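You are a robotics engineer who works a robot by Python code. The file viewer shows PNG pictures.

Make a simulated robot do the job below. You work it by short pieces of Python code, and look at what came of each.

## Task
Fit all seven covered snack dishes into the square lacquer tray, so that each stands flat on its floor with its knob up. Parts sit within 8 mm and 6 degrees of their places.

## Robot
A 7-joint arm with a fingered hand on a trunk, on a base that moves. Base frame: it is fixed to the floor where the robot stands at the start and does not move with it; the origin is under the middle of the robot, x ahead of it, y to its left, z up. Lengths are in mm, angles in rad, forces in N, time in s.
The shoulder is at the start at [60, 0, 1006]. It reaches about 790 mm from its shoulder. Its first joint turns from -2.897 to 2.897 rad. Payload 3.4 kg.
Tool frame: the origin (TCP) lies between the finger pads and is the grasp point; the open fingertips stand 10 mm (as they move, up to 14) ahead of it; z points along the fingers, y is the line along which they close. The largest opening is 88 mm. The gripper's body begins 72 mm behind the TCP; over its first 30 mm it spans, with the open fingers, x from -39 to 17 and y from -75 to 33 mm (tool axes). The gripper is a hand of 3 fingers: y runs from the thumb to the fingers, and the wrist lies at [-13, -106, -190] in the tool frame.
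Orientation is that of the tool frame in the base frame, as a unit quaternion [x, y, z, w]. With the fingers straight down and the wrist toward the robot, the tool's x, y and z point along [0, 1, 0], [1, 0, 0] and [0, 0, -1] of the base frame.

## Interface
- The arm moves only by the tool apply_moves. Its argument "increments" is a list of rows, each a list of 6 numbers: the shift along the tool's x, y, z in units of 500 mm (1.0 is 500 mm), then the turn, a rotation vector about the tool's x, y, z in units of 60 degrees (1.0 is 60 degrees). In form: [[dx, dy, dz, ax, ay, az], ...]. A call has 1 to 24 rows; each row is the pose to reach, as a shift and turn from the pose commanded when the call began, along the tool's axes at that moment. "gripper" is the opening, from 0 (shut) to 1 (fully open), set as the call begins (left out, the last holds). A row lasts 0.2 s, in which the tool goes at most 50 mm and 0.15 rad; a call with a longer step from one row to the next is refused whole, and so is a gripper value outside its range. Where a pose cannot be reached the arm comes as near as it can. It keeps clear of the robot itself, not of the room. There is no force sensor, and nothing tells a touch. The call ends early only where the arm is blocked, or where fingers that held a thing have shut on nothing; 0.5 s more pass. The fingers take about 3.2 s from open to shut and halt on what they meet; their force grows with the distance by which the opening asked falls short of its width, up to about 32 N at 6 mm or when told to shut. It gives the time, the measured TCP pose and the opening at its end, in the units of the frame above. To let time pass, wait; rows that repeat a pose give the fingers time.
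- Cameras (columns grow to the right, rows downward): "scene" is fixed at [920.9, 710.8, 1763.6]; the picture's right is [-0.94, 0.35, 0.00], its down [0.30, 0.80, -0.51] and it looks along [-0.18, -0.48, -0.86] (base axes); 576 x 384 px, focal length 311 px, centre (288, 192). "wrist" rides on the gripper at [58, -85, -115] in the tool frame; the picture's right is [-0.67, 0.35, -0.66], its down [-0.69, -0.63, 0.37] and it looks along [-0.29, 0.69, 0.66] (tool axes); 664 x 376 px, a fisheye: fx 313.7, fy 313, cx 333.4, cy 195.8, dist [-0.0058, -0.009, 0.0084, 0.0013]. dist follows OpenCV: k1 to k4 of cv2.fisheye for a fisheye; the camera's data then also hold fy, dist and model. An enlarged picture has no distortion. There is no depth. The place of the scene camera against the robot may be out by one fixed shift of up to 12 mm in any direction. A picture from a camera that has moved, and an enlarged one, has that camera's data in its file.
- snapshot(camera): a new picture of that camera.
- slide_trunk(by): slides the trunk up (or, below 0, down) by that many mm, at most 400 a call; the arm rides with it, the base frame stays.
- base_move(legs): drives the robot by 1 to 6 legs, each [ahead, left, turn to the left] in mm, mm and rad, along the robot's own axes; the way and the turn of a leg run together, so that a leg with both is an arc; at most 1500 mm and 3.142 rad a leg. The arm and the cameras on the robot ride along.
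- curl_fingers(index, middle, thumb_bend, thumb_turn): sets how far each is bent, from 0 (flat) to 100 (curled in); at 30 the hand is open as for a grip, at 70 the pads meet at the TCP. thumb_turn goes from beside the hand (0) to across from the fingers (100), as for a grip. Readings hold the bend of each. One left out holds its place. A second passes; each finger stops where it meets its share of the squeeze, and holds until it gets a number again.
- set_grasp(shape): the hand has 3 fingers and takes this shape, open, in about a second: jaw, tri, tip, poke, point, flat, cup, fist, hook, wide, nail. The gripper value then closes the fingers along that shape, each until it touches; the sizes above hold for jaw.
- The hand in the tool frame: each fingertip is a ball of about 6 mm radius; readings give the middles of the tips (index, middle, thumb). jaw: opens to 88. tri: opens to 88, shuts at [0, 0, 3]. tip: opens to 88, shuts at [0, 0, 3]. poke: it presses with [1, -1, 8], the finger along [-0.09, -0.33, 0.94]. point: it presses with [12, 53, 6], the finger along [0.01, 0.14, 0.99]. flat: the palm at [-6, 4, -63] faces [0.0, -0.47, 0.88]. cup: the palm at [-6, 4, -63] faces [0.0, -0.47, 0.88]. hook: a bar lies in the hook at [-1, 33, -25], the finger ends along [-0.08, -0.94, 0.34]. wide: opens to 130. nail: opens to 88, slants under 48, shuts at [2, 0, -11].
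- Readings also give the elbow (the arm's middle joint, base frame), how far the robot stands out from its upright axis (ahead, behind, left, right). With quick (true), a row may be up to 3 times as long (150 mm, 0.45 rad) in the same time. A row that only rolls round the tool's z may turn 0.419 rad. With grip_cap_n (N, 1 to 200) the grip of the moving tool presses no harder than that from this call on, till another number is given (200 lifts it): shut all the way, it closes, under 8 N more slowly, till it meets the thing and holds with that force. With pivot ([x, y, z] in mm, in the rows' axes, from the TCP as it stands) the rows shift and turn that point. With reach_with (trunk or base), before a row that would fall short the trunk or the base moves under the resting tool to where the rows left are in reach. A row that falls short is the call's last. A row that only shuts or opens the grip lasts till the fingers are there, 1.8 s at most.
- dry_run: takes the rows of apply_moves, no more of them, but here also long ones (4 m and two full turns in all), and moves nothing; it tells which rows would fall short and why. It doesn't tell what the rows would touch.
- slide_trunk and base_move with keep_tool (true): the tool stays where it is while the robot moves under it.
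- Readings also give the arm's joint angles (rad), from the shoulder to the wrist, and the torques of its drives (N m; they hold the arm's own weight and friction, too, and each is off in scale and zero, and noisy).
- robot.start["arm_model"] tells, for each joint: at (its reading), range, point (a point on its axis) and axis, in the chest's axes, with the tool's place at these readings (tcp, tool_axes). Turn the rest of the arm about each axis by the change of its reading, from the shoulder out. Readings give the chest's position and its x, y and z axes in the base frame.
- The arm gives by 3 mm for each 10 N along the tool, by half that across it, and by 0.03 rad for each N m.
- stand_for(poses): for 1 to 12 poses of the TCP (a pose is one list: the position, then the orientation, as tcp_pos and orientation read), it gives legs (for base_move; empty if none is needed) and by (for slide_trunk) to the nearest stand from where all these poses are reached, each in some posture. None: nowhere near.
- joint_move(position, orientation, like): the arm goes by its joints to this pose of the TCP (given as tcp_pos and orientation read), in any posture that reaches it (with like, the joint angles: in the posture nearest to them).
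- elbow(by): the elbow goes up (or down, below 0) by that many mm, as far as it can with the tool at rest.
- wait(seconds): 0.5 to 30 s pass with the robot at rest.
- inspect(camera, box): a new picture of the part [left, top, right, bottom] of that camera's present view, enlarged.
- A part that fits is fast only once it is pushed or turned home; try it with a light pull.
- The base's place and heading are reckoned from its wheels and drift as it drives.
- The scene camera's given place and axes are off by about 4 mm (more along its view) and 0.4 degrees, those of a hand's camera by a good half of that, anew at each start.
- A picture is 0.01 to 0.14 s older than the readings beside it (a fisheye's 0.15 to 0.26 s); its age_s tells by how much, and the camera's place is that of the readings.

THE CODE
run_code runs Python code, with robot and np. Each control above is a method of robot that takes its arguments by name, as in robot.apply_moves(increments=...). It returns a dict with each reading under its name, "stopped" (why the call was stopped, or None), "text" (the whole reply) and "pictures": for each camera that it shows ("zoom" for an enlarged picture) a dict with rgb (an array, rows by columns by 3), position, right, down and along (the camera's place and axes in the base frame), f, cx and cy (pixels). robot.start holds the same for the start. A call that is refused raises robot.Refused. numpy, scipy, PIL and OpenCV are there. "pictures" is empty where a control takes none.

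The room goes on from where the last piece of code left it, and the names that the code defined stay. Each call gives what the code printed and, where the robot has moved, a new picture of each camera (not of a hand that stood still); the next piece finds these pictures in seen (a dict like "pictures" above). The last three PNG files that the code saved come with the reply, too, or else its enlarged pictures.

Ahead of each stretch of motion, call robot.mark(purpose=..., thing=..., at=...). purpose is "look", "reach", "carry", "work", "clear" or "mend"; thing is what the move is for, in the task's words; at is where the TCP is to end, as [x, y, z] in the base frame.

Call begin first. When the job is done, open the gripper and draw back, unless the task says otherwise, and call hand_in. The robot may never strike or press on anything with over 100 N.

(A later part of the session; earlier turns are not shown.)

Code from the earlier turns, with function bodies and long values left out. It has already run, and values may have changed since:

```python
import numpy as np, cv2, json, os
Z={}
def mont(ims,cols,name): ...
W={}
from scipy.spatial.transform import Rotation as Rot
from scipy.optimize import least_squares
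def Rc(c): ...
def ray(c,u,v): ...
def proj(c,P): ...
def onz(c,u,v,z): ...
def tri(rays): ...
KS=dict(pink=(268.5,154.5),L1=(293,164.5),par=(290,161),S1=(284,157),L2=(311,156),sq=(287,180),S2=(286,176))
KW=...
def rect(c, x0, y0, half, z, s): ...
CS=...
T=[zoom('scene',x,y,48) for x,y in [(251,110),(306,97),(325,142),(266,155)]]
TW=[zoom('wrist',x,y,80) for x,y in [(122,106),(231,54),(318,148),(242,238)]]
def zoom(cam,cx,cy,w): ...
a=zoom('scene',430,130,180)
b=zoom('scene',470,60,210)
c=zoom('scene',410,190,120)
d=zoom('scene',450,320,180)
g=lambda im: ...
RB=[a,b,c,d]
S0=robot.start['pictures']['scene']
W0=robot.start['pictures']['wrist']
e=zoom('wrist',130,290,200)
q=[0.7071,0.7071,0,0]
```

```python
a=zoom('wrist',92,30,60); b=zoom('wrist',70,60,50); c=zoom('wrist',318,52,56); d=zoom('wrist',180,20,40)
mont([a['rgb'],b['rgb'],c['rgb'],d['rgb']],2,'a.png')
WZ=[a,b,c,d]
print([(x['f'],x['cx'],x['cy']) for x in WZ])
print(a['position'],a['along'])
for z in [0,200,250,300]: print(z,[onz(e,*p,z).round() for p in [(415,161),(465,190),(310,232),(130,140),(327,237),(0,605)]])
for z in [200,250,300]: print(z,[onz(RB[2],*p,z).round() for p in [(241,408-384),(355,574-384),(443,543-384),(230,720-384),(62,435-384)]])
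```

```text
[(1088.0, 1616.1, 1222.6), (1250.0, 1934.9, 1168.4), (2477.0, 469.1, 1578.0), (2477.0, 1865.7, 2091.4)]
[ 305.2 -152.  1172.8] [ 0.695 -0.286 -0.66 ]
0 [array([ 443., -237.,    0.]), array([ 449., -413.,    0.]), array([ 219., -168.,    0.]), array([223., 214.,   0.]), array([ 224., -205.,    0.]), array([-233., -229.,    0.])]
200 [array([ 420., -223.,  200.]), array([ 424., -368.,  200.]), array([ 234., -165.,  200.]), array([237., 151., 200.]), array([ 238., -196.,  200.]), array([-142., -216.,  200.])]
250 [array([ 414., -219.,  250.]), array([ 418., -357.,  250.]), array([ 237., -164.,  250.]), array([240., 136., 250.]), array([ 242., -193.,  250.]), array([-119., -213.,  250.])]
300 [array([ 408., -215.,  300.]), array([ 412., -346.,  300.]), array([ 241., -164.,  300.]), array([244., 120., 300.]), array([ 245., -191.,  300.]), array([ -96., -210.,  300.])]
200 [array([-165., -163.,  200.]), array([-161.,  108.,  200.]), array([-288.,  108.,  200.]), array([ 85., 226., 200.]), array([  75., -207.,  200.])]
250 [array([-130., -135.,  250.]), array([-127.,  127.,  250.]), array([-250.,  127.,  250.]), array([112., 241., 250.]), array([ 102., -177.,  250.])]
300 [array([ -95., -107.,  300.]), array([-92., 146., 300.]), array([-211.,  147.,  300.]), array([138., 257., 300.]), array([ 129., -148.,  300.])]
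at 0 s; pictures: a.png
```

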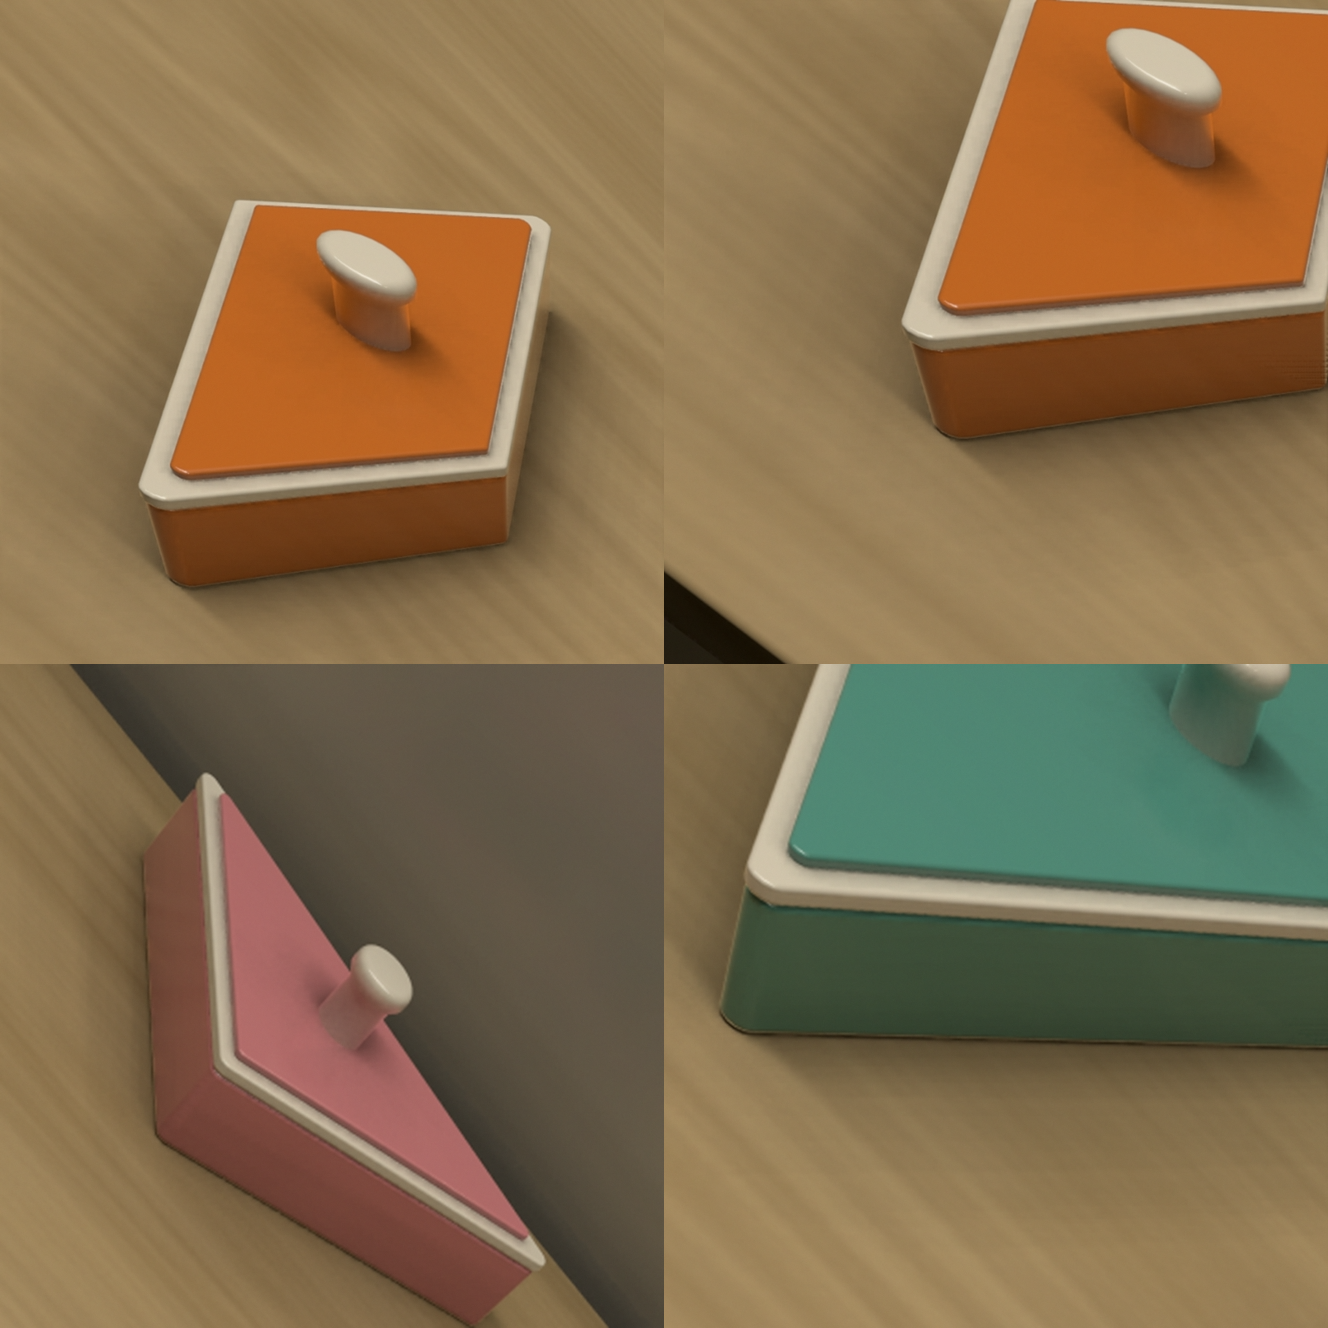

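```python
src=r'''
import numpy as np, cv2
from scipy.ndimage import map_coordinates, gaussian_filter1d
U=60.
def _c(p):
    p=np.array(p,float)*U; return p-p.mean(0)
def _tri(h): return _c([(h,0),(0,h),(0,-h)])     # apex along +x, CCW
s2=np.sqrt(2)
POLY=dict(L1=_tri(2),L2=_tri(2),pink=_tri(s2),S1=_tri(1),S2=_tri(1),
          sq=_c([(0,0),(s2,0),(s2,s2),(0,s2)]),par=_c([(0,4),(1,3),(3,3),(2,4)]),tray=_c([(0,0),(4,0),(4,4),(0,4)]))
PIECES=['L1','L2','par','S1','pink','sq','S2']
def offs(p,d):
    e=np.roll(p,-1,0)-p; e/=np.linalg.norm(e,axis=1)[:,None]; n=np.c_[e[:,1],-e[:,0]]
    n0=np.roll(n,1,0)
    return p+d*(n+n0)/(1+(n*n0).sum(1))[:,None], n
def T_(R,t):
    T=np.eye(4);T[:3,:3]=R;T[:3,3]=t;return T
def T6(v): return T_(Rot.from_rotvec(np.radians(v[3:6])).as_matrix(),v[:3])
def Rz(a): return Rot.from_euler('z',a,degrees=True).as_matrix()
def app(T,P): return P@T[:3,:3].T+T[:3,3]
inv=np.linalg.inv
def Tread(r): return T_(Rot.from_quat(r['orientation']).as_matrix(),r['tcp_pos'])
def Tcam(c): return T_(Rc(c),c['position'])
def prof(G,n,t):
    # outward offset and height of an edge type
    if n=='tray':
        g=G['tg']
        return dict(out=(g[0],g[1]),inn=(g[2],g[1]),flo=(g[3],g[4]))[t]
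    g=G['pg']; dd,H=G['g_'+n]
    d,z=dict(lb=(g[0],H),rb=(g[1],H-g[2]),lf=(g[3],H-g[4]),rf=(g[5],H-g[6]),bot=(g[7],0))[t]
    return d+dd,z
def projT(c,T,P):
    q=(P-T[:3,3])@T[:3,:3]
    z=np.maximum(q[:,2],1e-3)
    return np.c_[c['cx']+c['f']*q[:,0]/z,c['cy']+c['f']*q[:,1]/z]
def chan(c):
    if '_f' not in c: c['_f']=cv2.GaussianBlur(c['rgb'].astype(np.float32),(0,0),0.6)
    return c['_f']
def knobpts(G,n,To,Tc,a):
    R0,r,dz=G['kg']; H=G['g_'+n][1]
    rad=np.c_[np.cos(a),np.sin(a),0*a]; tan=np.c_[-np.sin(a),np.cos(a),0*a]
    C=R0*rad+[0,0,H+dz]
    v=app(inv(To),Tc[:3,3])-C
    nn=np.cross(tan,v); nn/=np.linalg.norm(nn,axis=1)[:,None]
    return C+r*nn,tan,nn
def measure(G,c,Tc,n,To,search=2.0,step=3.0,types=None,occ=None):
    out=[]; im=chan(c); Hh,Ww=im.shape[:2]
    cl=app(inv(To),Tc[:3,3])
    p=POLY[n]; jobs=[]
    for t in (types or (['out','inn','flo'] if n=='tray' else ['lb','rb','lf','rf','bot','knob'])):
        if t=='knob':
            a=np.arctan2(cl[1],cl[0])+np.pi+np.radians(np.arange(-96,97,12.))
            P,tan,nn=knobpts(G,n,To,Tc,a); jobs.append((t,-1,P,tan,nn,a)); continue
        d,z=prof(G,n,t); q,nr=offs(p,d)
        for i in range(len(p)):
            a,b=q[i],q[(i+1)%len(p)]; L=np.linalg.norm(b-a)
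            slope=(cl[:2]-a)@nr[i]/(cl[2]-z)      # >0: outer face seen
            if t in('lb','rb','out') and slope>-0.03: continue
            if t in('lb','rb') and slope<-1.35: continue
            if t=='flo' and slope>-0.15: continue
            if t in('lf','inn') and slope<0.03: continue
            if t in('rf','bot') and slope<0.2: continue
            s=np.arange(7,L-7,step)
            P=np.c_[a+np.outer(s,(b-a)/L),np.full(len(s),z)]
            jobs.append((t,i,P,np.tile(np.r_[(b-a)/L,0],(len(s),1)),np.tile(np.r_[nr[i],0],(len(s),1)),P[:,:2]-d*nr[i]))
    for t,i,P,tan,nn,base in jobs:
        Pw=app(To,P); uv=projT(c,Tc,Pw)
        tv=projT(c,Tc,app(To,P+0.1*tan))-uv; ts=np.linalg.norm(tv,axis=1)*10; tv/=np.linalg.norm(tv,axis=1)[:,None]+1e-12
        nv=np.c_[-tv[:,1],tv[:,0]]
        m=np.cross(tan,cl-P); m/=np.linalg.norm(m,axis=1)[:,None]; m*=np.sign((m*nn).sum(1))[:,None]
        k=((projT(c,Tc,app(To,P+0.1*m))-uv)*nv).sum(1)*10
        nv*=np.sign(k)[:,None]; k=abs(k)          # px per mm across the edge
        mg=(search+1)*k+3
        ok=(uv[:,0]>mg)&(uv[:,0]<Ww-mg)&(uv[:,1]>mg)&(uv[:,1]<Hh-mg)&(((Pw-Tc[:3,3])@Tc[:3,2])>20)
        if occ is not None and ok.any(): ok&=~occ(Pw,Tc[:3,3],n)
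        for j in np.where(ok)[0]:
            w=max(search*k[j],1.5); ss=np.arange(-w-3,w+3.01,0.25)
            tt=np.linspace(-1,1,5)*(0.3 if t=='knob' else 1.2)*ts[j]
            X=uv[j]+ss[:,None,None]*nv[j]+tt[None,:,None]*tv[j]-0.5
            pr=cv2.remap(im,X[...,0].astype(np.float32),X[...,1].astype(np.float32),cv2.INTER_LINEAR,borderMode=cv2.BORDER_REPLICATE).mean(1)
            if t in('lb','lf'): sig=pr.min(1)
            elif t in('rb','rf','knob'): sig=-pr.min(1)
            elif t=='bot': sig=pr[:,1]*0.7+pr[:,0]*0.3
            elif t=='out': sig=pr[:,0]*1.5-pr[:,2]
            elif t=='inn': sig=-(pr[:,0]-pr[:,1])
            elif t=='flo': sig=-pr[:,0]-pr[:,1]
            gr=gaussian_filter1d(sig,2.5,order=1)*4
            g2=np.where(abs(ss)<=w,gr,-1e9); b=int(np.argmax(g2))
            if gr[b]<4 or gr[b]<gr[b-1] or gr[b]<gr[b+1]: continue
            o=ss[b]+0.25*0.5*(gr[b-1]-gr[b+1])/(gr[b-1]-2*gr[b]+gr[b+1]-1e-9)
            out.append((t,i,base[j],nn[j,:2],uv[j]+o*nv[j],nv[j]/k[j],gr[b]))
    res=[]
    for t in set(o[0] for o in out):
        oo=[o for o in out if o[0]==t]
        res.append(dict(c=c,n=n,t=t,i=np.array([o[1] for o in oo]),base=np.array([o[2] for o in oo]),nn=np.array([o[3] for o in oo]),uv=np.array([o[4] for o in oo]),nv=np.array([o[5] for o in oo])))
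    return res
def resid(G,m,Tc,To):
    if m['t']=='knob': P=knobpts(G,m['n'],To,Tc,m['base'])[0]
    else:
        d,z=prof(G,m['n'],m['t']); P=np.c_[m['base']+d*m['nn'],np.full(len(m['base']),z)]
    return ((projT(m['c'],Tc,app(To,P))-m['uv'])*m['nv']).sum(1)
def draw(G,c,Tc,objs,ms=None,sc=1):
    im=cv2.resize(c['rgb'],None,fx=sc,fy=sc,interpolation=cv2.INTER_CUBIC).copy()
    for n,To in objs.items():
        for t,col in ([('out',(0,255,0)),('inn',(0,255,255)),('flo',(255,255,0))] if n=='tray' else [('lb',(255,0,255)),('rb',(0,255,0)),('bot',(0,0,255))]):
            d,z=prof(G,n,t); q,_=offs(POLY[n],d); Pw=app(To,np.c_[q,np.full(len(q),z)])
            for a,b in zip(Pw,np.roll(Pw,-1,0)):
                L=a+np.linspace(0,1,20)[:,None]*(b-a); L=L[(L-Tc[:3,3])@Tc[:3,2]>15]
                if len(L)>1:
                    uv=projT(c,Tc,L)*sc-0.5
                    cv2.polylines(im,[np.clip(uv*16,-1e6,1e6).astype(np.int32)],False,col,1,cv2.LINE_AA,4)
    for m in ms or []:
        if m['c'] is c:
            for u in m['uv']: cv2.circle(im,(int(u[0]*sc),int(u[1]*sc)),1,(255,0,0),-1)
    return im
def solve(G,free,blocks,priors,it=6,cs=0.3):
    """blocks: list of (deps, fn(G)->residual in mm, weight); priors: {key:(mean,sigma)}"""
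    idx={};o=0
    for k in free: G[k]=np.array(G[k],float); idx[k]=slice(o,o+len(G[k])); o+=len(G[k])
    for _ in range(it):
        A=np.eye(o)*1e-6;b=np.zeros(o)
        for deps,fn,wt in blocks:
            r=fn(G); w=wt/(1+(r/cs)**2) if np.isscalar(wt) and wt>0 else np.abs(wt)*np.ones(len(r))
            cols=[];J=[]
            for k in deps:
                if k not in idx: continue
                for j in range(len(G[k])):
                    G[k][j]+=1e-3; J.append((fn(G)-r)/1e-3); G[k][j]-=1e-3; cols.append(idx[k].start+j)
            if not cols: continue
            J=np.array(J).T; A[np.ix_(cols,cols)]+=J.T@(J*w[:,None]); b[cols]-=J.T@(w*r)
        for k,(mu,sg) in priors.items():
            if k in idx:
                w=1/np.array(sg,float)**2*np.ones(len(G[k])); ii=np.arange(idx[k].start,idx[k].stop)
                A[ii,ii]+=w; b[ii]-=w*(G[k]-mu)
        dx=np.linalg.solve(A,b)
        for k in free: G[k]+=dx[idx[k]]
        if abs(dx).max()<0.005: break
    C=inv(A); return {k:np.sqrt(np.diag(C)[idx[k]]) for k in free}
'''
open('lib1.py','w').write(src); exec(src)
# rough start from hand-picked points
G=dict(pg=np.array([-4.5,-1.3,2,-4.2,2,-1,5,-1.5]),tg=np.array([13.5,28,4,2,8.]),kg=np.array([7.,2.5,20.]),zt=np.array([804.]))
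HD=dict(pink=168.7,L1=79.2,L2=-139.1,S1=-71.9,S2=179.5,sq=-1.2,par=42.5)
for n in PIECES:
    P=np.array([onz(Z[n],u,v,831) for u,v in CS[n]]).mean(0); G['p_'+n]=np.array([P[0],P[1],HD[n]]); G['g_'+n]=np.array([0,29.])
G['p_tray']=np.array([613.5,-109.3,-3.05])
def Trest(G,n): p=G['p_'+n]; return T_(Rz(p[2]),[p[0],p[1],G['zt'][0]])
TS0=Tcam(S0); TW0=Tcam(W0)
mont([draw(G,Z[n],TS0,{n:Trest(G,n)}) for n in ['tray','pink','L1','par']],2,'a.png')
mont([draw(G,Z[n],TS0,{n:Trest(G,n)}) for n in ['S1','L2','sq','S2']],2,'b.png')
```

```text
at 0 s; pictures: a.png, b.png
```

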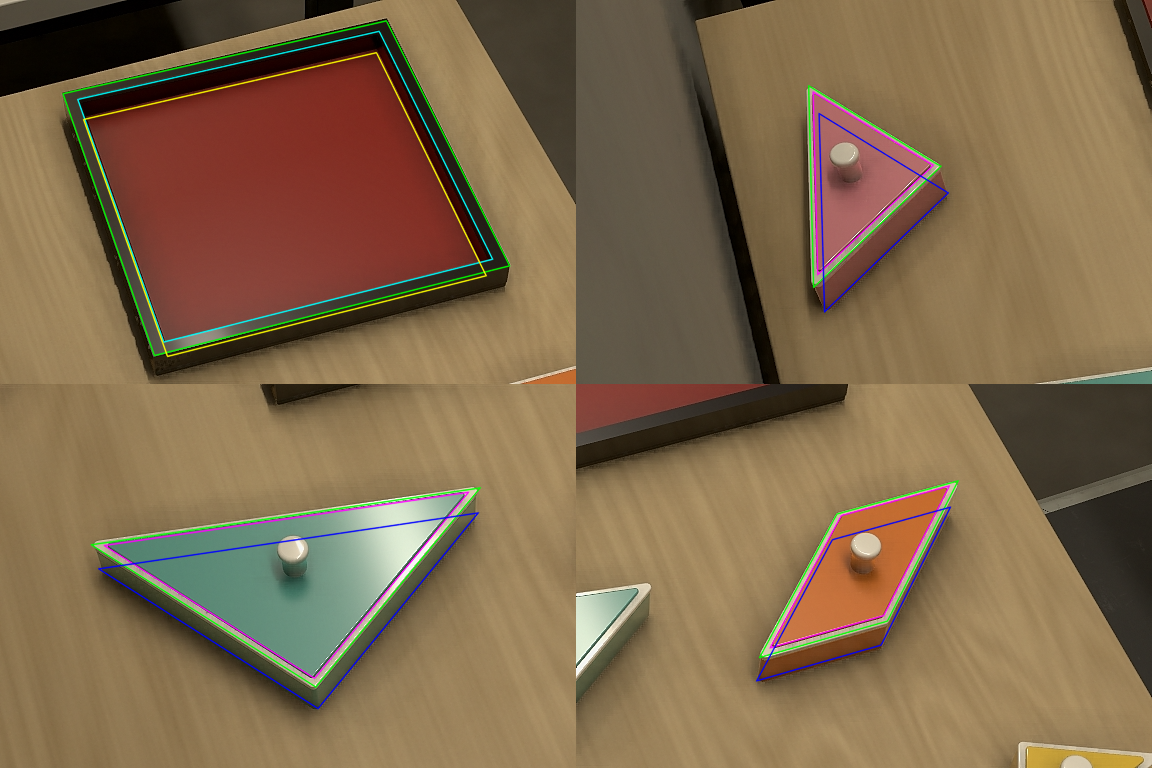

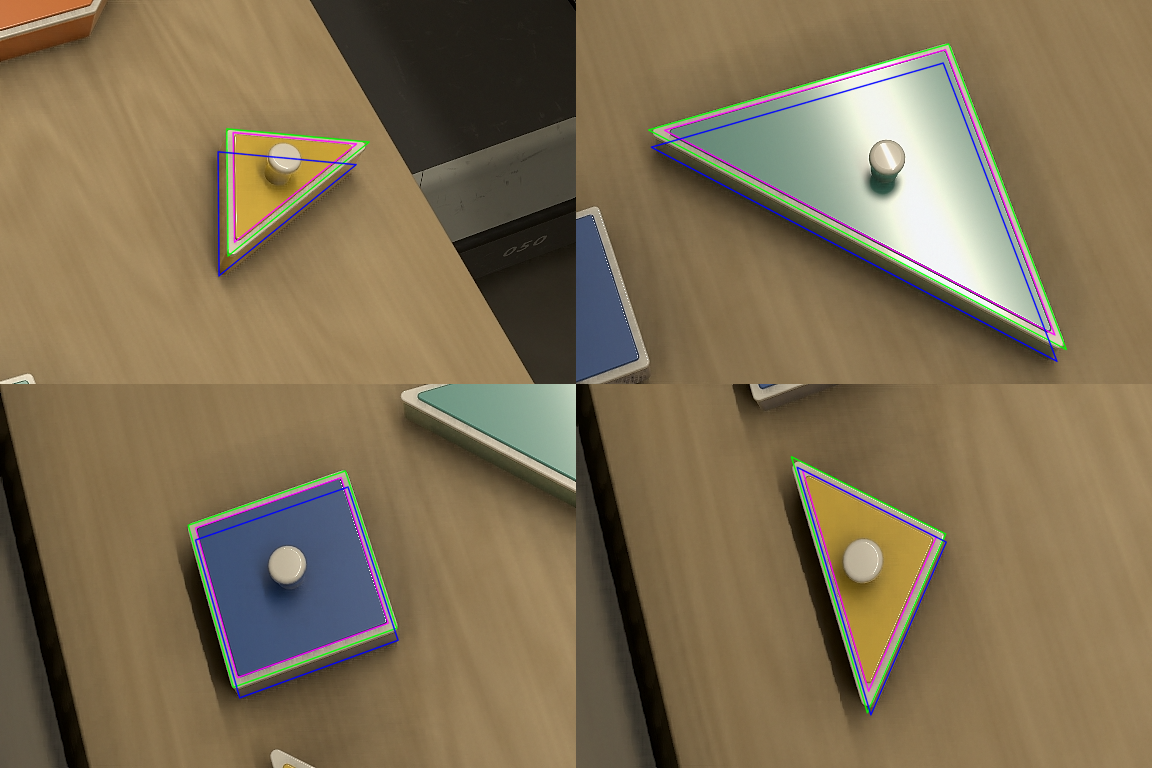

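```python
G['sc']=np.zeros(2)
def Tsc(G): return T_(Rot.from_rotvec(np.radians([*G['sc'],0])).as_matrix()@TS0[:3,:3],TS0[:3,3])
ALL=PIECES+['tray']
PRI={'pg':(G['pg'].copy(),1.0),'tg':(G['tg'].copy(),3.),'kg':(G['kg'].copy(),[2,0.5,3]),'sc':(np.zeros(2),0.4),'zt':(np.array([804.]),10.)}
for n in PIECES: PRI['g_'+n]=(np.array([0,29.]),[0.1,3])
def gdeps(n): return ['tg'] if n=='tray' else ['pg','kg','g_'+n]
WT=dict(lb=1,rb=1,lf=0.5,rf=1,bot=0.2,knob=1,out=1,inn=1,flo=0.7)
def sblocks(ms): return [(['sc','zt','p_'+m['n']]+gdeps(m['n']),(lambda G,m=m:resid(G,m,Tsc(G),Trest(G,m['n']))),WT[m['t']]*2) for m in ms]
for s in [2.5,1.5,1.0]:
    MS=[m for n in ALL for m in measure(G,Z[n],Tsc(G),n,Trest(G,n),search=s*(1.6 if n=='tray' else 1))]
    sd=solve(G,['sc','zt','pg','tg','kg']+['p_'+n for n in ALL]+['g_'+n for n in PIECES],sblocks(MS),PRI,cs=0.25*s)
for k in sd: print(k,G[k],sd[k])
for m in MS:
    r=resid(G,m,Tsc(G),Trest(G,m['n'])); print(m['n'],m['t'],[(int(i),int((m['i']==i).sum()),round(float(np.median(r[m['i']==i])),2)) for i in np.unique(m['i'])],round(r.std(),2))
# wrist pose from points
pts=[(W[w],(u,v),app(Trest(G,n),np.array([[0,0,G['g_'+n][1]+G['kg'][2]+2]]))[0]) for n,(w,u,v) in KW.items()]
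q_,_=offs(POLY['tray'],G['tg'][0]); C=app(Trest(G,'tray'),np.c_[q_,np.full(4,G['tg'][1])])
pts+=[(TW[3],(1043-664,1083-664),C[0]),(TW[2],(419,997-664),C[1]),(TW[1],(1030-664,262),C[2]),(TW[0],(284,311),C[3])]
def Tw(v): return T_(Rot.from_rotvec(np.radians(v[3:])).as_matrix()@TW0[:3,:3],TW0[:3,3]+v[:3])
f=lambda v:np.concatenate([(projT(c,Tw(v),P[None])[0]-uv)/c['f']*300 for c,uv,P in pts])
o=least_squares(f,np.zeros(6),loss='soft_l1',f_scale=0.3); print(o.x,o.fun); G['w0']=o.x
```

```text
sc [ 0.285 -0.342] [0.045 0.063]
zt [805.876] [4.338]
pg [-4.669 -0.814  2.497 -4.721  2.103 -1.037  3.264 -0.345] [0.168 0.182 0.245 0.211 0.527 0.244 0.545 0.548]
tg [13.216 26.829  2.974  1.258  8.881] [1.794 2.089 1.927 1.781 2.125]
kg [ 6.306  2.422 19.849] [0.49  0.481 0.438]
p_L1 [792.933 158.422  78.846] [1.142 2.454 0.061]
p_L2 [ 741.235  462.897 -139.035] [1.291 1.293 0.054]
p_par [550.74  177.024  42.181] [1.968 2.484 0.107]
p_S1 [505.738 353.757 -71.812] [2.682 2.259 0.187]
p_pink [955.893 -89.854 168.726] [1.05  3.674 0.089]
p_sq [925.684 468.887  -1.094] [1.031 1.337 0.173]
p_S2 [941.828 596.31  179.558] [1.037 0.987 0.161]
p_tray [621.164 -99.548  -3.108] [2.75  4.694 0.042]
g_L1 [-0.007 29.893] [0.079 1.545]
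g_L2 [ 0.021 29.623] [0.085 1.976]
g_par [-0.028 30.049] [0.071 1.171]
g_S1 [ 0.016 29.357] [0.084 2.759]
g_pink [-0.044 30.056] [0.075 1.014]
g_sq [ 0.024 30.533] [0.085 2.21 ]
g_S2 [ 0.027 29.639] [0.083 2.748]
L1 lf [(0, 47, -0.02), (2, 47, -0.01)] 0.03
L1 lb [(1, 68, 0.01)] 0.11
L1 rb [(1, 75, -0.0)] 0.06
L1 knob [(-1, 17, -0.0)] 0.25
L1 rf [(0, 51, 0.02), (2, 51, -0.01)] 0.17
L1 bot [(0, 35, -0.06), (2, 2, -0.03)] 0.15
L2 lf [(1, 68, -0.06)] 0.04
L2 lb [(0, 47, -0.08), (2, 47, -0.08)] 0.04
L2 rb [(0, 51, 0.08), (2, 51, 0.07)] 0.07
L2 knob [(-1, 6, 0.9)] 0.11
L2 rf [(1, 74, -0.02)] 0.22
L2 bot [(1, 3, -0.08)] 0.01
par lf [(2, 20, 0.02), (3, 31, 0.05)] 0.03
par lb [(0, 20, 0.04), (1, 31, 0.01)] 0.03
par rb [(0, 23, -0.04), (1, 35, 0.01)] 0.04
par knob [(-1, 17, 0.0)] 0.06
par rf [(2, 23, 0.01)] 0.02
par bot [(2, 23, -0.04)] 0.11
S1 lf [(0, 19, -0.02), (1, 28, 0.11)] 0.09
S1 lb [(2, 19, 0.03)] 0.05
S1 rb [(2, 23, -0.03)] 0.03
S1 knob [(-1, 17, 0.01)] 0.12
S1 rf [(1, 34, -0.07)] 0.05
pink lf [(2, 30, 0.01)] 0.05
pink lb [(0, 30, 0.09), (1, 45, -0.01)] 0.08
pink rb [(0, 35, -0.06), (1, 51, 0.03)] 0.07
pink knob [(-1, 17, 0.09)] 0.19
pink rf [(2, 35, 0.04)] 0.03
pink bot [(2, 25, -0.17)] 0.24
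sq lf [(2, 21, 0.27)] 0.02
sq lb [(0, 21, 0.1), (1, 21, 0.08), (3, 21, 0.04)] 0.04
sq rb [(0, 24, -0.05), (1, 24, -0.14), (3, 24, -0.06)] 0.05
sq knob [(-1, 17, -0.29)] 0.08
sq rf [(2, 23, -0.1)] 0.03
sq bot [(2, 3, 0.36)] 0.01
S2 knob [(-1, 17, -0.06)] 0.07
S2 rb [(0, 23, 0.02), (1, 35, -0.06)] 0.05
S2 lf [(2, 19, -0.06)] 0.02
S2 lb [(0, 19, -0.02), (1, 28, 0.02)] 0.04
tray inn [(1, 73, 0.03), (2, 78, -0.03)] 0.24
tray flo [(0, 77, -0.0), (3, 75, 0.0)] 0.04
tray out [(0, 85, -0.01), (3, 85, 0.01)] 0.03
[-8.932 11.334  6.379 -0.191 -0.396 -0.247] [ 0.433  1.414  0.642  1.568  0.115  1.167 -0.141 -0.02  -0.785 -0.854  0.348  0.12   0.306 -0.032 -0.219 -0.101 -0.129 -0.386 -0.686 -1.134]
at 0 s; pictures: none, as the robot has not moved
```

```python
src=r'''
def make_occ(G,objs,extra=None):
    def occ(Pw,cam,n0):
        hit=np.zeros(len(Pw),bool)
        d=cam-Pw; d/=np.linalg.norm(d,axis=1)[:,None]
        S=Pw[:,None,:]+np.arange(1.5,130,1.5)[None,:,None]*d[:,None,:]
        for n,To in objs.items():
            if np.linalg.norm(To[:2,3]-Pw[:,:2],axis=1).min()>300: continue
            L=app(inv(To),S.reshape(-1,3)); p=POLY[n]; _,nr=offs(p,0)
            sd=((L[:,None,:2]-p[None])*nr[None]).sum(2).max(1)
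            if n=='tray':
                if n0=='tray': continue
                h=(sd>G['tg'][3])&(sd<G['tg'][0]+1)&(L[:,2]<G['tg'][1]+1)
            else:
                H=G['g_'+n][1]
                h=(np.hypot(L[:,0],L[:,1])<11)&(L[:,2]<H+24)&(L[:,2]>H)
                if n==n0: h&=np.repeat(app(inv(To),Pw)[:,2]<H+5,S.shape[1])
                else: h|=(sd<0.3)&(L[:,2]<H-1.5)&(L[:,2]>-1.5)|(sd<-3.7)&(L[:,2]<H+0.7)&(L[:,2]>0)
            hit|=h.reshape(S.shape[:2]).any(1)
        if extra is not None: hit|=extra(Pw,cam)
        return hit
    return occ
def report(G,ms,fc,fo):
    D={}
    for m in ms:
        r=resid(G,m,fc(m),fo(m))
        for i in np.unique(m['i']): D.setdefault((m['n'],m['t']),{}).setdefault(int(i),[]).extend(r[m['i']==i])
    last=None
    for (n,t),d in sorted(D.items()):
        if n!=last: print('\n ',n,end=': '); last=n
        print(t,' '.join('%d(%d)%+.2f'%(i,len(v),np.median(v)) for i,v in sorted(d.items())),end=' | ')
    print()
'''
open('lib2.py','w').write(src); exec(src)
WP=list(W.values())+TW+WZ
for n in PIECES: PRI['g_'+n]=(np.array([0,30.]),[0.05,1])
for s in [2.5,1.5,1.0,0.8]:
    objs={n:Trest(G,n) for n in ALL}; oc=make_occ(G,objs)
    MS=[m for n in ALL for m in measure(G,Z[n],Tsc(G),n,objs[n],search=1,occ=oc)]
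    MW=[m for c in WP for n in ALL for m in measure(G,c,Tw(G['w0']),n,objs[n],search=s,occ=oc)]
    B=sblocks(MS)+[(['w0','zt','p_'+m['n']]+gdeps(m['n']),(lambda G,m=m:resid(G,m,Tw(G['w0']),Trest(G,m['n']))),WT[m['t']]*1.0) for m in MW]
    sd=solve(G,['w0'] if s>2 else ['w0','sc','zt','pg','tg','kg']+['p_'+n for n in ALL]+['g_'+n for n in PIECES],B,PRI,cs=0.25*s)
for k in sd: print(k,G[k],sd[k])
report(G,MS,lambda m:Tsc(G),lambda m:Trest(G,m['n']))
report(G,MW,lambda m:Tw(G['w0']),lambda m:Trest(G,m['n']))
objs={n:Trest(G,n) for n in ALL}
mont([draw(G,c,Tw(G['w0']),objs,MW) for c in [TW[0],TW[1],TW[2],WZ[0]]],2,'a.png')
```

```text
w0 [-7.084  9.721  7.601 -0.034 -0.138 -0.196] [1.759 2.455 1.711 0.036 0.047 0.016]
sc [ 0.275 -0.367] [0.033 0.036]
zt [806.999] [2.538]
pg [-4.719 -0.83   2.401 -4.745  1.715 -1.116  3.033 -0.518] [0.11  0.115 0.21  0.129 0.266 0.154 0.27  0.354]
tg [13.033 25.169  3.288  0.956  7.411] [0.401 0.397 0.356 0.378 0.424]
kg [ 6.235  2.467 20.023] [0.402 0.417 0.321]
p_L1 [793.638 159.545  78.812] [0.667 1.562 0.046]
p_L2 [ 742.119  463.405 -139.046] [0.77  0.854 0.052]
p_par [552.045 178.11   42.208] [1.151 1.542 0.072]
p_S1 [507.388 354.673 -71.804] [1.254 1.104 0.182]
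p_pink [956.269 -89.69  168.727] [0.6   2.254 0.084]
p_sq [926.088 469.092  -1.088] [0.594 0.833 0.182]
p_S2 [942.219 596.357 179.551] [0.602 0.621 0.151]
p_tray [ 621.144 -100.422   -3.122] [1.009 2.286 0.027]
g_L1 [-0.005 30.83 ] [0.04  0.318]
g_L2 [-0.005 30.648] [0.041 0.342]
g_par [-0.028 30.845] [0.038 0.356]
g_S1 [ 0.012 30.72 ] [0.046 0.398]
g_pink [ 0.01  29.279] [0.041 0.364]
g_sq [ 0.01 30.71] [0.042 0.37 ]
g_S2 [ 0.007 30.369] [0.044 0.426]

  L1: bot 0(37)+0.30 2(3)+0.31 | knob -1(17)+0.02 | lb 1(68)-0.04 | lf 0(47)-0.01 2(47)-0.01 | rb 1(74)+0.03 | rf 0(51)+0.03 2(51)+0.01 | 
  L2: bot 1(4)+0.21 | knob -1(5)+0.81 | lb 0(47)-0.13 2(47)-0.08 | lf 1(68)-0.03 | rb 0(51)+0.10 2(51)+0.13 | rf 1(74)+0.01 | 
  S1: knob -1(17)+0.04 | lb 2(16)-0.04 | lf 0(19)-0.03 1(28)+0.08 | rb 2(23)-0.01 | rf 1(34)-0.09 | 
  S2: knob -1(17)-0.03 | lb 0(19)-0.05 1(28)-0.00 | lf 2(19)-0.12 | rb 0(23)+0.04 1(34)-0.04 | 
  par: bot 2(23)+0.40 | knob -1(17)+0.02 | lb 0(20)-0.00 1(31)-0.02 | lf 2(20)+0.00 3(31)+0.02 | rb 0(23)+0.00 1(35)+0.05 | rf 2(23)+0.02 | 
  pink: bot 2(22)-0.56 | knob -1(17)+0.08 | lb 0(30)+0.03 1(45)-0.06 | lf 2(30)-0.06 | rb 0(35)-0.04 1(51)+0.03 | rf 2(34)+0.02 | 
  sq: bot 2(2)+0.31 | knob -1(17)-0.29 | lb 0(21)+0.05 1(21)+0.07 | lf 2(21)+0.24 | rb 0(24)-0.05 1(24)-0.12 3(24)-0.02 | rf 2(23)-0.14 | 
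  tray: flo 0(76)+0.03 3(75)-0.02 | inn 1(69)+0.03 2(78)-0.04 | out 0(84)-0.04 3(84)+0.02 | 

  L1: bot 1(193)-0.16 | knob -1(52)-0.09 | lb 0(156)+0.34 | lf 1(222)-0.04 | rb 0(170)-0.13 | rf 1(239)-0.01 | 
  L2: bot 0(102)-0.65 2(104)+0.11 | knob -1(34)+0.18 | lf 0(94)-0.04 2(94)+0.02 | rf 0(102)+0.16 2(102)-0.09 | 
  S1: bot 2(13)-0.90 | knob -1(1)+0.04 | lb 1(10)+0.37 | lf 0(38)-0.04 2(14)-0.09 | rb 1(14)-0.06 | rf 2(16)+0.10 | 
  S2: bot 0(24)-1.08 | knob -1(34)-0.18 | lb 2(38)+0.10 | lf 0(38)+0.16 | rb 2(46)-0.05 | rf 0(46)-0.19 | 
  par: bot 0(81)-0.38 | knob -1(68)-0.00 | lb 2(64)+0.34 3(124)+0.08 | lf 0(80)-0.06 1(98)+0.12 | rb 2(69)-0.37 3(139)-0.01 | rf 0(92)+0.07 | 
  pink: bot 0(102)-0.16 2(35)-0.54 | knob -1(28)-0.71 | lf 0(40)+2.29 2(89)-0.00 | rf 0(102)-0.05 2(102)+0.02 | 
  sq: bot 0(48)-0.36 3(30)-0.15 | knob -1(34)+0.26 | lf 0(42)+0.28 3(42)+0.39 | rf 0(46)+0.01 3(46)-0.89 | 
  tray: flo 0(105)-1.49 1(196)-0.03 2(263)-0.03 | inn 3(136)+0.03 | out 0(152)+0.00 1(217)+0.06 2(310)+0.12 |
at 0 s; pictures: a.png
```

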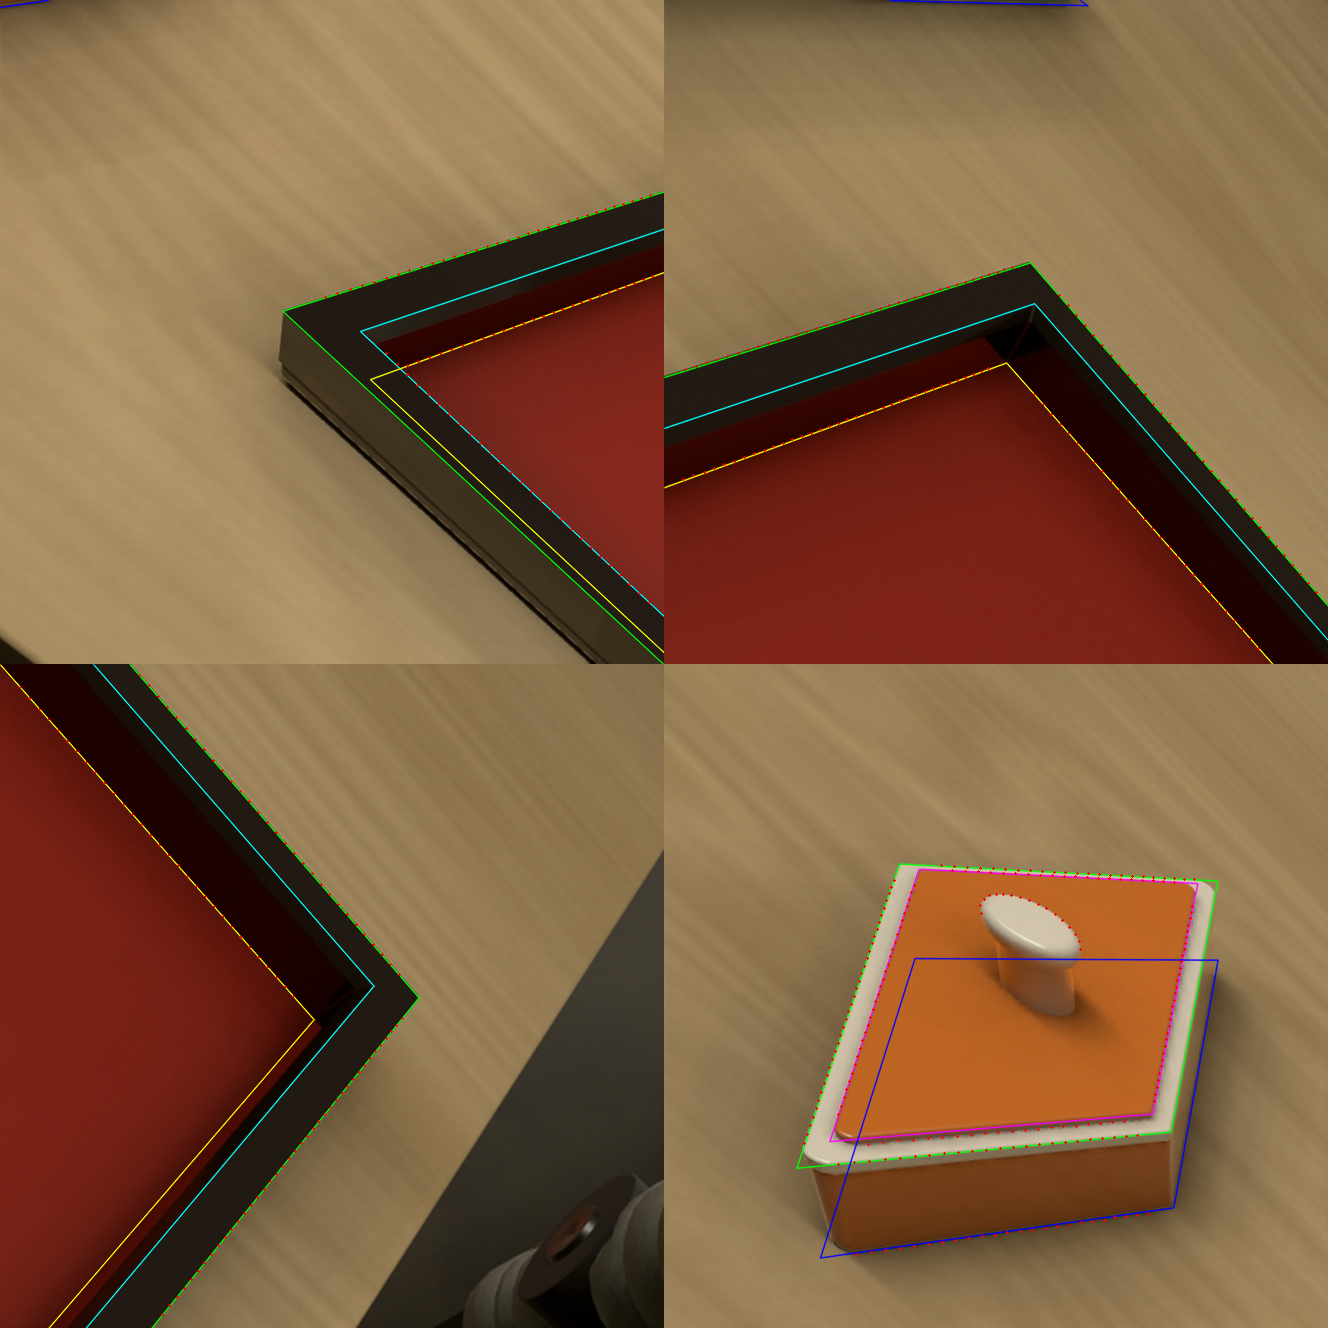

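```python
src=r'''
AM=robot.start['arm_model']; AX=np.array(AM['axis']); AX/=np.linalg.norm(AX,axis=1)[:,None]; PT=np.array(AM['point']); Q0=np.array(AM['at']); RG=np.array(AM['range'])
_u,_s,_v=np.linalg.svd(np.array(AM['tool_axes']).T); TT0=T_(_u@_v,AM['tcp'])
def _rot(a,t):
    K=np.array([[0,-a[2],a[1]],[a[2],0,-a[0]],[-a[1],a[0],0]]); return np.eye(3)+np.sin(t)*K+(1-np.cos(t))*K@K
def fk(q,jac=False):
    T=np.eye(4); ax=[];pt=[]
    for i in range(7):
        ax.append(T[:3,:3]@AX[i]); pt.append(T[:3,:3]@PT[i]+T[:3,3])
        R=_rot(AX[i],q[i]-Q0[i]); T=T@T_(R,PT[i]-R@PT[i])
    T=T@TT0
    if not jac: return T
    ax=np.array(ax);pt=np.array(pt)
    return T,np.r_[np.cross(ax,T[:3,3]-pt).T/300,ax.T],pt
RD=np.array([[0,1,0],[1,0,0],[0,0,-1.]])
def Tdown(p,h): return T_(Rz(h)@RD,p)
def head(T): return np.degrees(np.arctan2(T[1,1],T[0,1]))
def ik(Tt,q,n=60,g=0.05):
    q=np.array(q,float); mid=RG.mean(1); hw=(RG[:,1]-RG[:,0])/2
    for it in range(n):
        T,J,pt=fk(q,True); e=np.r_[(Tt[:3,3]-T[:3,3])/300,Rot.from_matrix(Tt[:3,:3]@T[:3,:3].T).as_rotvec()]
        Ji=J.T@inv(J@J.T+1e-3*np.eye(6)); dq=Ji@e
        if it<n-10: dq+=(np.eye(7)-Ji@J)@(-g*((q-mid)/hw)**3)
        dq*=min(1,0.3/(abs(dq).max()+1e-9)); q=np.clip(q+dq,RG[:,0],RG[:,1])
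    return q,np.linalg.norm(e)*300,pt
def rows(Tc,Ts):
    out=[]
    for T in Ts:
        D=inv(Tc)@T; out.append([float(x) for x in np.r_[D[:3,3]/500,Rot.from_matrix(D[:3,:3]).as_rotvec()/np.radians(60)]])
    return out
'''
open('lib3.py','w').write(src); exec(src)
for tz in [0,100]:
  for r in [250,300,350,400,450,500,550,600,640,670]:
    res={}
    for sgn in (1,-1):
        q=Q0.copy()
        for h in range(0,181,10):
            q,e,pt=ik(Tdown([60+r,0,843-1005-tz],sgn*h),q,n=40)
            if e>1: break
            res[sgn*h]=q
    print(tz,r,(min(res),max(res)) if res else None, res.get(0), res.get(-50), res.get(70))
TC=Tdown([392,-211,1058],0)
print(robot.dry_run(increments=rows(TC,[Tdown([558,169,950],20),Tdown([558,169,843],20),Tdown([558,169,843],-20),Tdown([558,169,843],-60)]))['text'])
```

```text
0 250 None None None None
0 300 None None None None
0 350 (-180, 180) [ 0.358  0.003  0.307  2.517  2.243  0.038 -2.285] [ 0.405  0.158  0.684  2.369  1.951 -0.739 -1.049] [ 0.682  0.326  0.403  2.118  0.733  0.834 -2.057]
0 400 (-180, 180) [ 0.162  0.163  0.123  2.318  0.455  0.019 -0.499] [-1.404  0.88  -1.38   2.167  0.624  0.485  0.628] [ 1.136  0.752  1.063  1.9    0.002  0.734 -1.466]
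0 450 (-180, 180) [ 0.047  0.31   0.011  2.106  0.231  0.081 -0.261] [-1.14   0.796 -1.156  1.948  0.299  0.488  0.883] [ 0.948  0.852  0.964  1.655 -0.038  0.812 -1.419]
0 500 (-130, 120) [ 0.068  0.459  0.043  1.878  0.018  0.159 -0.053] [-0.873  0.793 -0.921  1.706  0.068  0.554  1.052] [ 0.785  0.987  0.915  1.367 -0.106  0.92  -1.368]
0 550 (-100, 90) [ 0.07   0.616  0.054  1.622 -0.038  0.259 -0.003] [-0.659  0.879 -0.755  1.425 -0.01   0.659  1.095] [ 0.575  1.124  0.808  0.987 -0.084  1.072 -1.38 ]
0 600 (-70, 60) [ 0.064  0.794  0.059  1.317 -0.053  0.385  0.006] [-0.462  1.024 -0.615  1.064 -0.059  0.807  1.107] None
0 640 (-50, 40) [ 0.055  0.974  0.061  1.001 -0.056  0.522  0.002] [-0.275  1.242 -0.486  0.577 -0.112  1.02   1.102] None
0 670 (-30, 10) [ 0.044  1.179  0.067  0.63  -0.06   0.687 -0.006] None None
100 250 None None None None
100 300 None None None None
100 350 (-180, 180) [-0.679  0.564 -0.702  2.482  2.628  0.516 -2.423] [-0.833  0.583 -0.569  2.336  1.807 -0.317 -0.604] [-0.221  0.707 -0.567  2.089  1.384  1.022 -2.587]
100 400 (-180, 180) [ 0.882  0.759  0.85   2.287  0.734 -0.489 -1.156] [ 0.426  0.735  0.687  2.138  1.435 -0.933 -0.73 ] [ 1.043  1.027  0.923  1.872 -0.206  0.551 -1.464]
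100 450 (-180, 180) [ 0.58   0.719  0.584  2.078  0.794 -0.32  -1.088] [ 0.255  0.772  0.509  1.921  1.573 -0.844 -0.878] [ 0.877  1.084  0.851  1.627 -0.136  0.646 -1.49 ]
100 500 (-130, 120) [ 0.171  0.734  0.16   1.85   0.585 -0.1   -0.688] [-0.971  1.254 -1.086  1.678  0.855  0.491  0.629] [ 0.735  1.194  0.827  1.337 -0.155  0.772 -1.463]
100 550 (-100, 80) [ 0.019  0.856 -0.012  1.594  0.456  0.052 -0.472] [-0.782  1.275 -0.996  1.395  0.607  0.559  0.83 ] [ 0.527  1.309  0.716  0.945 -0.052  0.941 -1.507]
100 600 (-70, 60) [-0.024  1.014 -0.075  1.286  0.303  0.204 -0.271] [-0.557  1.332 -0.861  1.026  0.347  0.684  1.02 ] None
100 640 (-50, 40) [-0.021  1.184 -0.089  0.96   0.209  0.358 -0.156] [-0.299  1.498 -0.704  0.481  0.131  0.916  1.143] None
100 670 (-20, 10) [-0.005  1.4   -0.093  0.55   0.152  0.548 -0.083] None None
every row is in reach
fingertips at the last pose, as now bent (base frame): [[587.0, 128.0, 840.0], [575.0, 120.0, 839.0], [533.0, 211.0, 841.0]]
at 0 s; pictures: scene, wrist
```

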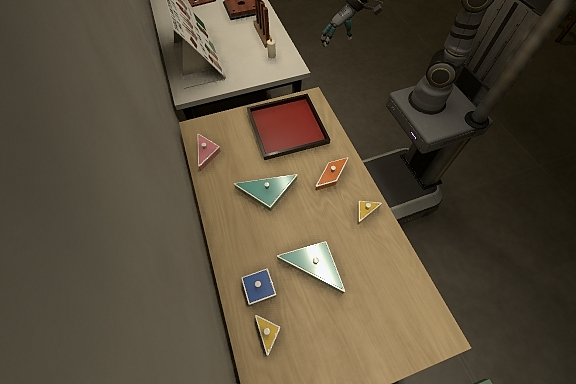

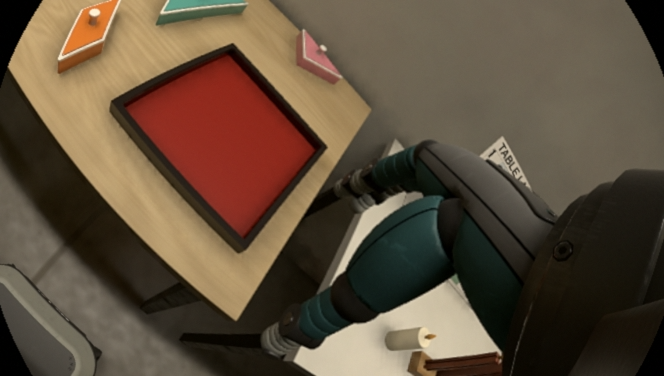

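```python
src=r'''
from scipy.spatial.transform import Slerp
from math import comb
LOG=[]
def bez(C,n=200):
    C=np.array(C,float); k=len(C)-1; t=np.linspace(0,1,n)[:,None]
    return sum(comb(k,i)*t**i*(1-t)**(k-i)*C[i] for i in range(k+1))
def ease(t,a=0.3):
    v=1/(1-a); return np.where(t<a,v*t*t/(2*a),np.where(t>1-a,1-v*(1-t)**2/(2*a),v*(t-a/2)))
def path(T0,T1,via=(),vmax=46,wmax=0.135,r0=0.,r1=1.,nmin=2,P=None):
    if P is None: P=bez([T0[:3,3],*via,T1[:3,3]])
    s=np.r_[0,np.cumsum(np.linalg.norm(np.diff(P,axis=0),axis=1)+1e-9)]; s/=s[-1]
    sl=Slerp([0,1],Rot.from_matrix([T0[:3,:3],T1[:3,:3]]))
    for n in range(nmin,80):
        u=ease(np.arange(n+1)/n); Q=np.c_[[np.interp(u,s,P[:,i]) for i in range(3)]].T
        R=sl(np.clip((u-r0)/(r1-r0),0,1))
        if np.linalg.norm(np.diff(Q,axis=0),axis=1).max()<=vmax and (R[:-1].inv()*R[1:]).magnitude().max()<=wmax: break
    return [T_(R[i].as_matrix(),Q[i]) for i in range(1,n+1)]
def diff(A,B): return np.r_[A[:3,3]-B[:3,3],np.degrees(Rot.from_matrix(A[:3,:3]@B[:3,:3].T).as_rotvec())]
def show(r):
    print('t',r['t'],'stopped',r['stopped'],'tcp',r['tcp_pos'],'read-cmd',diff(Tread(r),TC).round(2),'grip',r['grip_width'],'tips',r['fingertips'])
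    print('   q',r['joint angles'],'tau',r['joint torques'],'chest',r['chest position'],'elbow',r['elbow'])
def go(Ts,**kw):
    global TC,RL
    r=robot.apply_moves(increments=rows(TC,Ts),**kw); TC=Ts[-1].copy(); RL=r
    LOG.append((TC.copy(),{k:v for k,v in r.items() if k!='pictures'})); show(r)
    if r['stopped']: print(r['text'])
    return r
def dry(Ts):
    t=robot.dry_run(increments=rows(TC,Ts))['text']; print(len(Ts),t.split('fingertips at')[0].strip()); return t.startswith('every row is in reach')
def up(T,d): T=T.copy(); T[2,3]+=d; return T
'''
open('lib4.py','w').write(src); exec(src)
SH=[dict(name='s0',r={k:v for k,v in robot.start.items() if k!='pictures'},Tc=TW0.copy(),Tw=Tw(G['w0']),cmd=None)]
TC=Tdown(robot.start['tcp_pos'],0)
Wb=T_(Rz(G['w0'][5]),[0,0,0]); Wb[:3,3]=Tw(G['w0'])[:3,3]-Wb[:3,:3]@TW0[:3,3]   # base -> model world
for n in ALL: print(n,(inv(Wb)@Trest(G,n))[:3,3])
k=(inv(Wb)@Trest(G,'par'))[:3,3]
T1=Tdown([k[0],k[1],k[2]+53+30],50); T1[:3,3]-=T1[:3,:3]@[-2,0,0]
Ts=path(TC,T1,via=[T1[:3,3]+[0,0,110]])
if dry(Ts):
    robot.mark(purpose='reach',thing='orange parallelogram snack dish',at=[float(k[0]),float(k[1]),844.])
    r=go(Ts,gripper=0.42)
    print(r['text'])
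```

```text
L1 [799.687 151.518 799.398]
L2 [747.129 455.199 799.398]
par [558.032 169.256 799.398]
S1 [512.771 345.665 799.398]
pink [963.169 -97.16  799.398]
sq [931.077 461.515 799.398]
S2 [946.774 588.834 799.398]
tray [ 628.083 -109.038  799.398]
15 every row is in reach
t 4.2 stopped None tcp [557.0, 170.4, 881.2] read-cmd [ 0.5  -0.14 -1.2  -0.08 -0.22  0.01] grip 36.0 tips [[4.9, 23.1, 3.7], [-9.3, 24.8, 2.5], [0.2, -25.4, 2.7]]
   q [0.195, 0.6, 0.494, 1.592, 0.279, 0.515, -0.93] tau [-0.1, -14.56, 2.27, -3.55, 0.36, -0.27, -0.06] chest [0.6, 0.1, 1004.5] elbow [231.8, -18.6, 1204.2]
t: 4.2
tcp_pos: [557.0, 170.4, 881.2]
orientation: [0.342, 0.94, 0.0, 0.002]
grip_width: 36.0
shape: jaw
bend: [53.0, 54.0, 54.0, 100.0]
fingertips: [[4.9, 23.1, 3.7], [-9.3, 24.8, 2.5], [0.2, -25.4, 2.7]]
joint angles: [0.195, 0.6, 0.494, 1.592, 0.279, 0.515, -0.93]
joint torques: [-0.1, -14.56, 2.27, -3.55, 0.36, -0.27, -0.06]
elbow: [231.8, -18.6, 1204.2]
joints allow a turn about the tool's z of: [2.443, -1.222]
trunk travel left (down, up): [-479.0, 111.0]
robot x, y, heading: [-2.4, -0.8, 0.001]
stands out: [605.0, 245.0, 241.0, 237.0]
chest position: [0.6, 0.1, 1004.5]
chest axes: [[1.0, 0.0, 0.0], [0.0, 1.0, -0.0006], [0.0, 0.0006, 1.0]]
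at 4 s; pictures: scene, wrist
```

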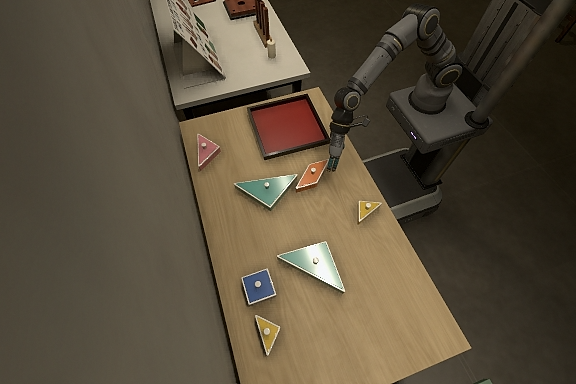

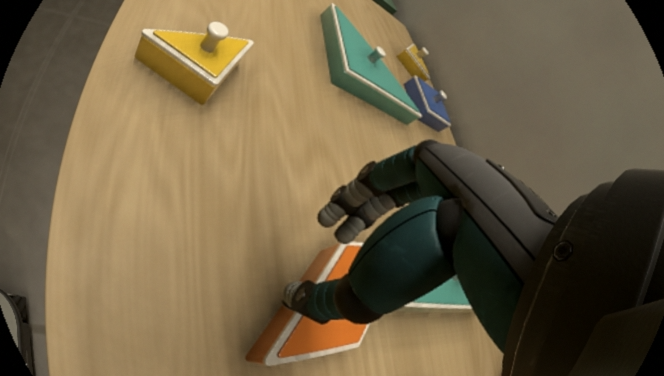

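```python
Z0=dict(Z); G0={k:v.copy() for k,v in G.items()}; MS0,MW0=MS,MW
Z={}
for n,(x,y) in dict(tray=(289,126),pink=(207,151),L1=(266,189),par=(318,170),S1=(369,211),L2=(312,266),sq=(258,286),S2=(267,334)).items():
    Z[n]=zoom('scene',x,y,108 if n=='tray' else 96)
mont([Z[n]['rgb'] for n in ['tray','pink','L1','par']],2,'a.png')
mont([draw(G,Z[n],Tsc(G),{n:Trest(G,n)}) for n in ['S1','L2','sq','S2','L1','tray']],2,'b.png')
print(Z['par']['position'],Z['par']['along'])
```

```text
[ 920.9  710.8 1763.6] [-0.181 -0.478 -0.859]
at 4 s; pictures: a.png, b.png
```

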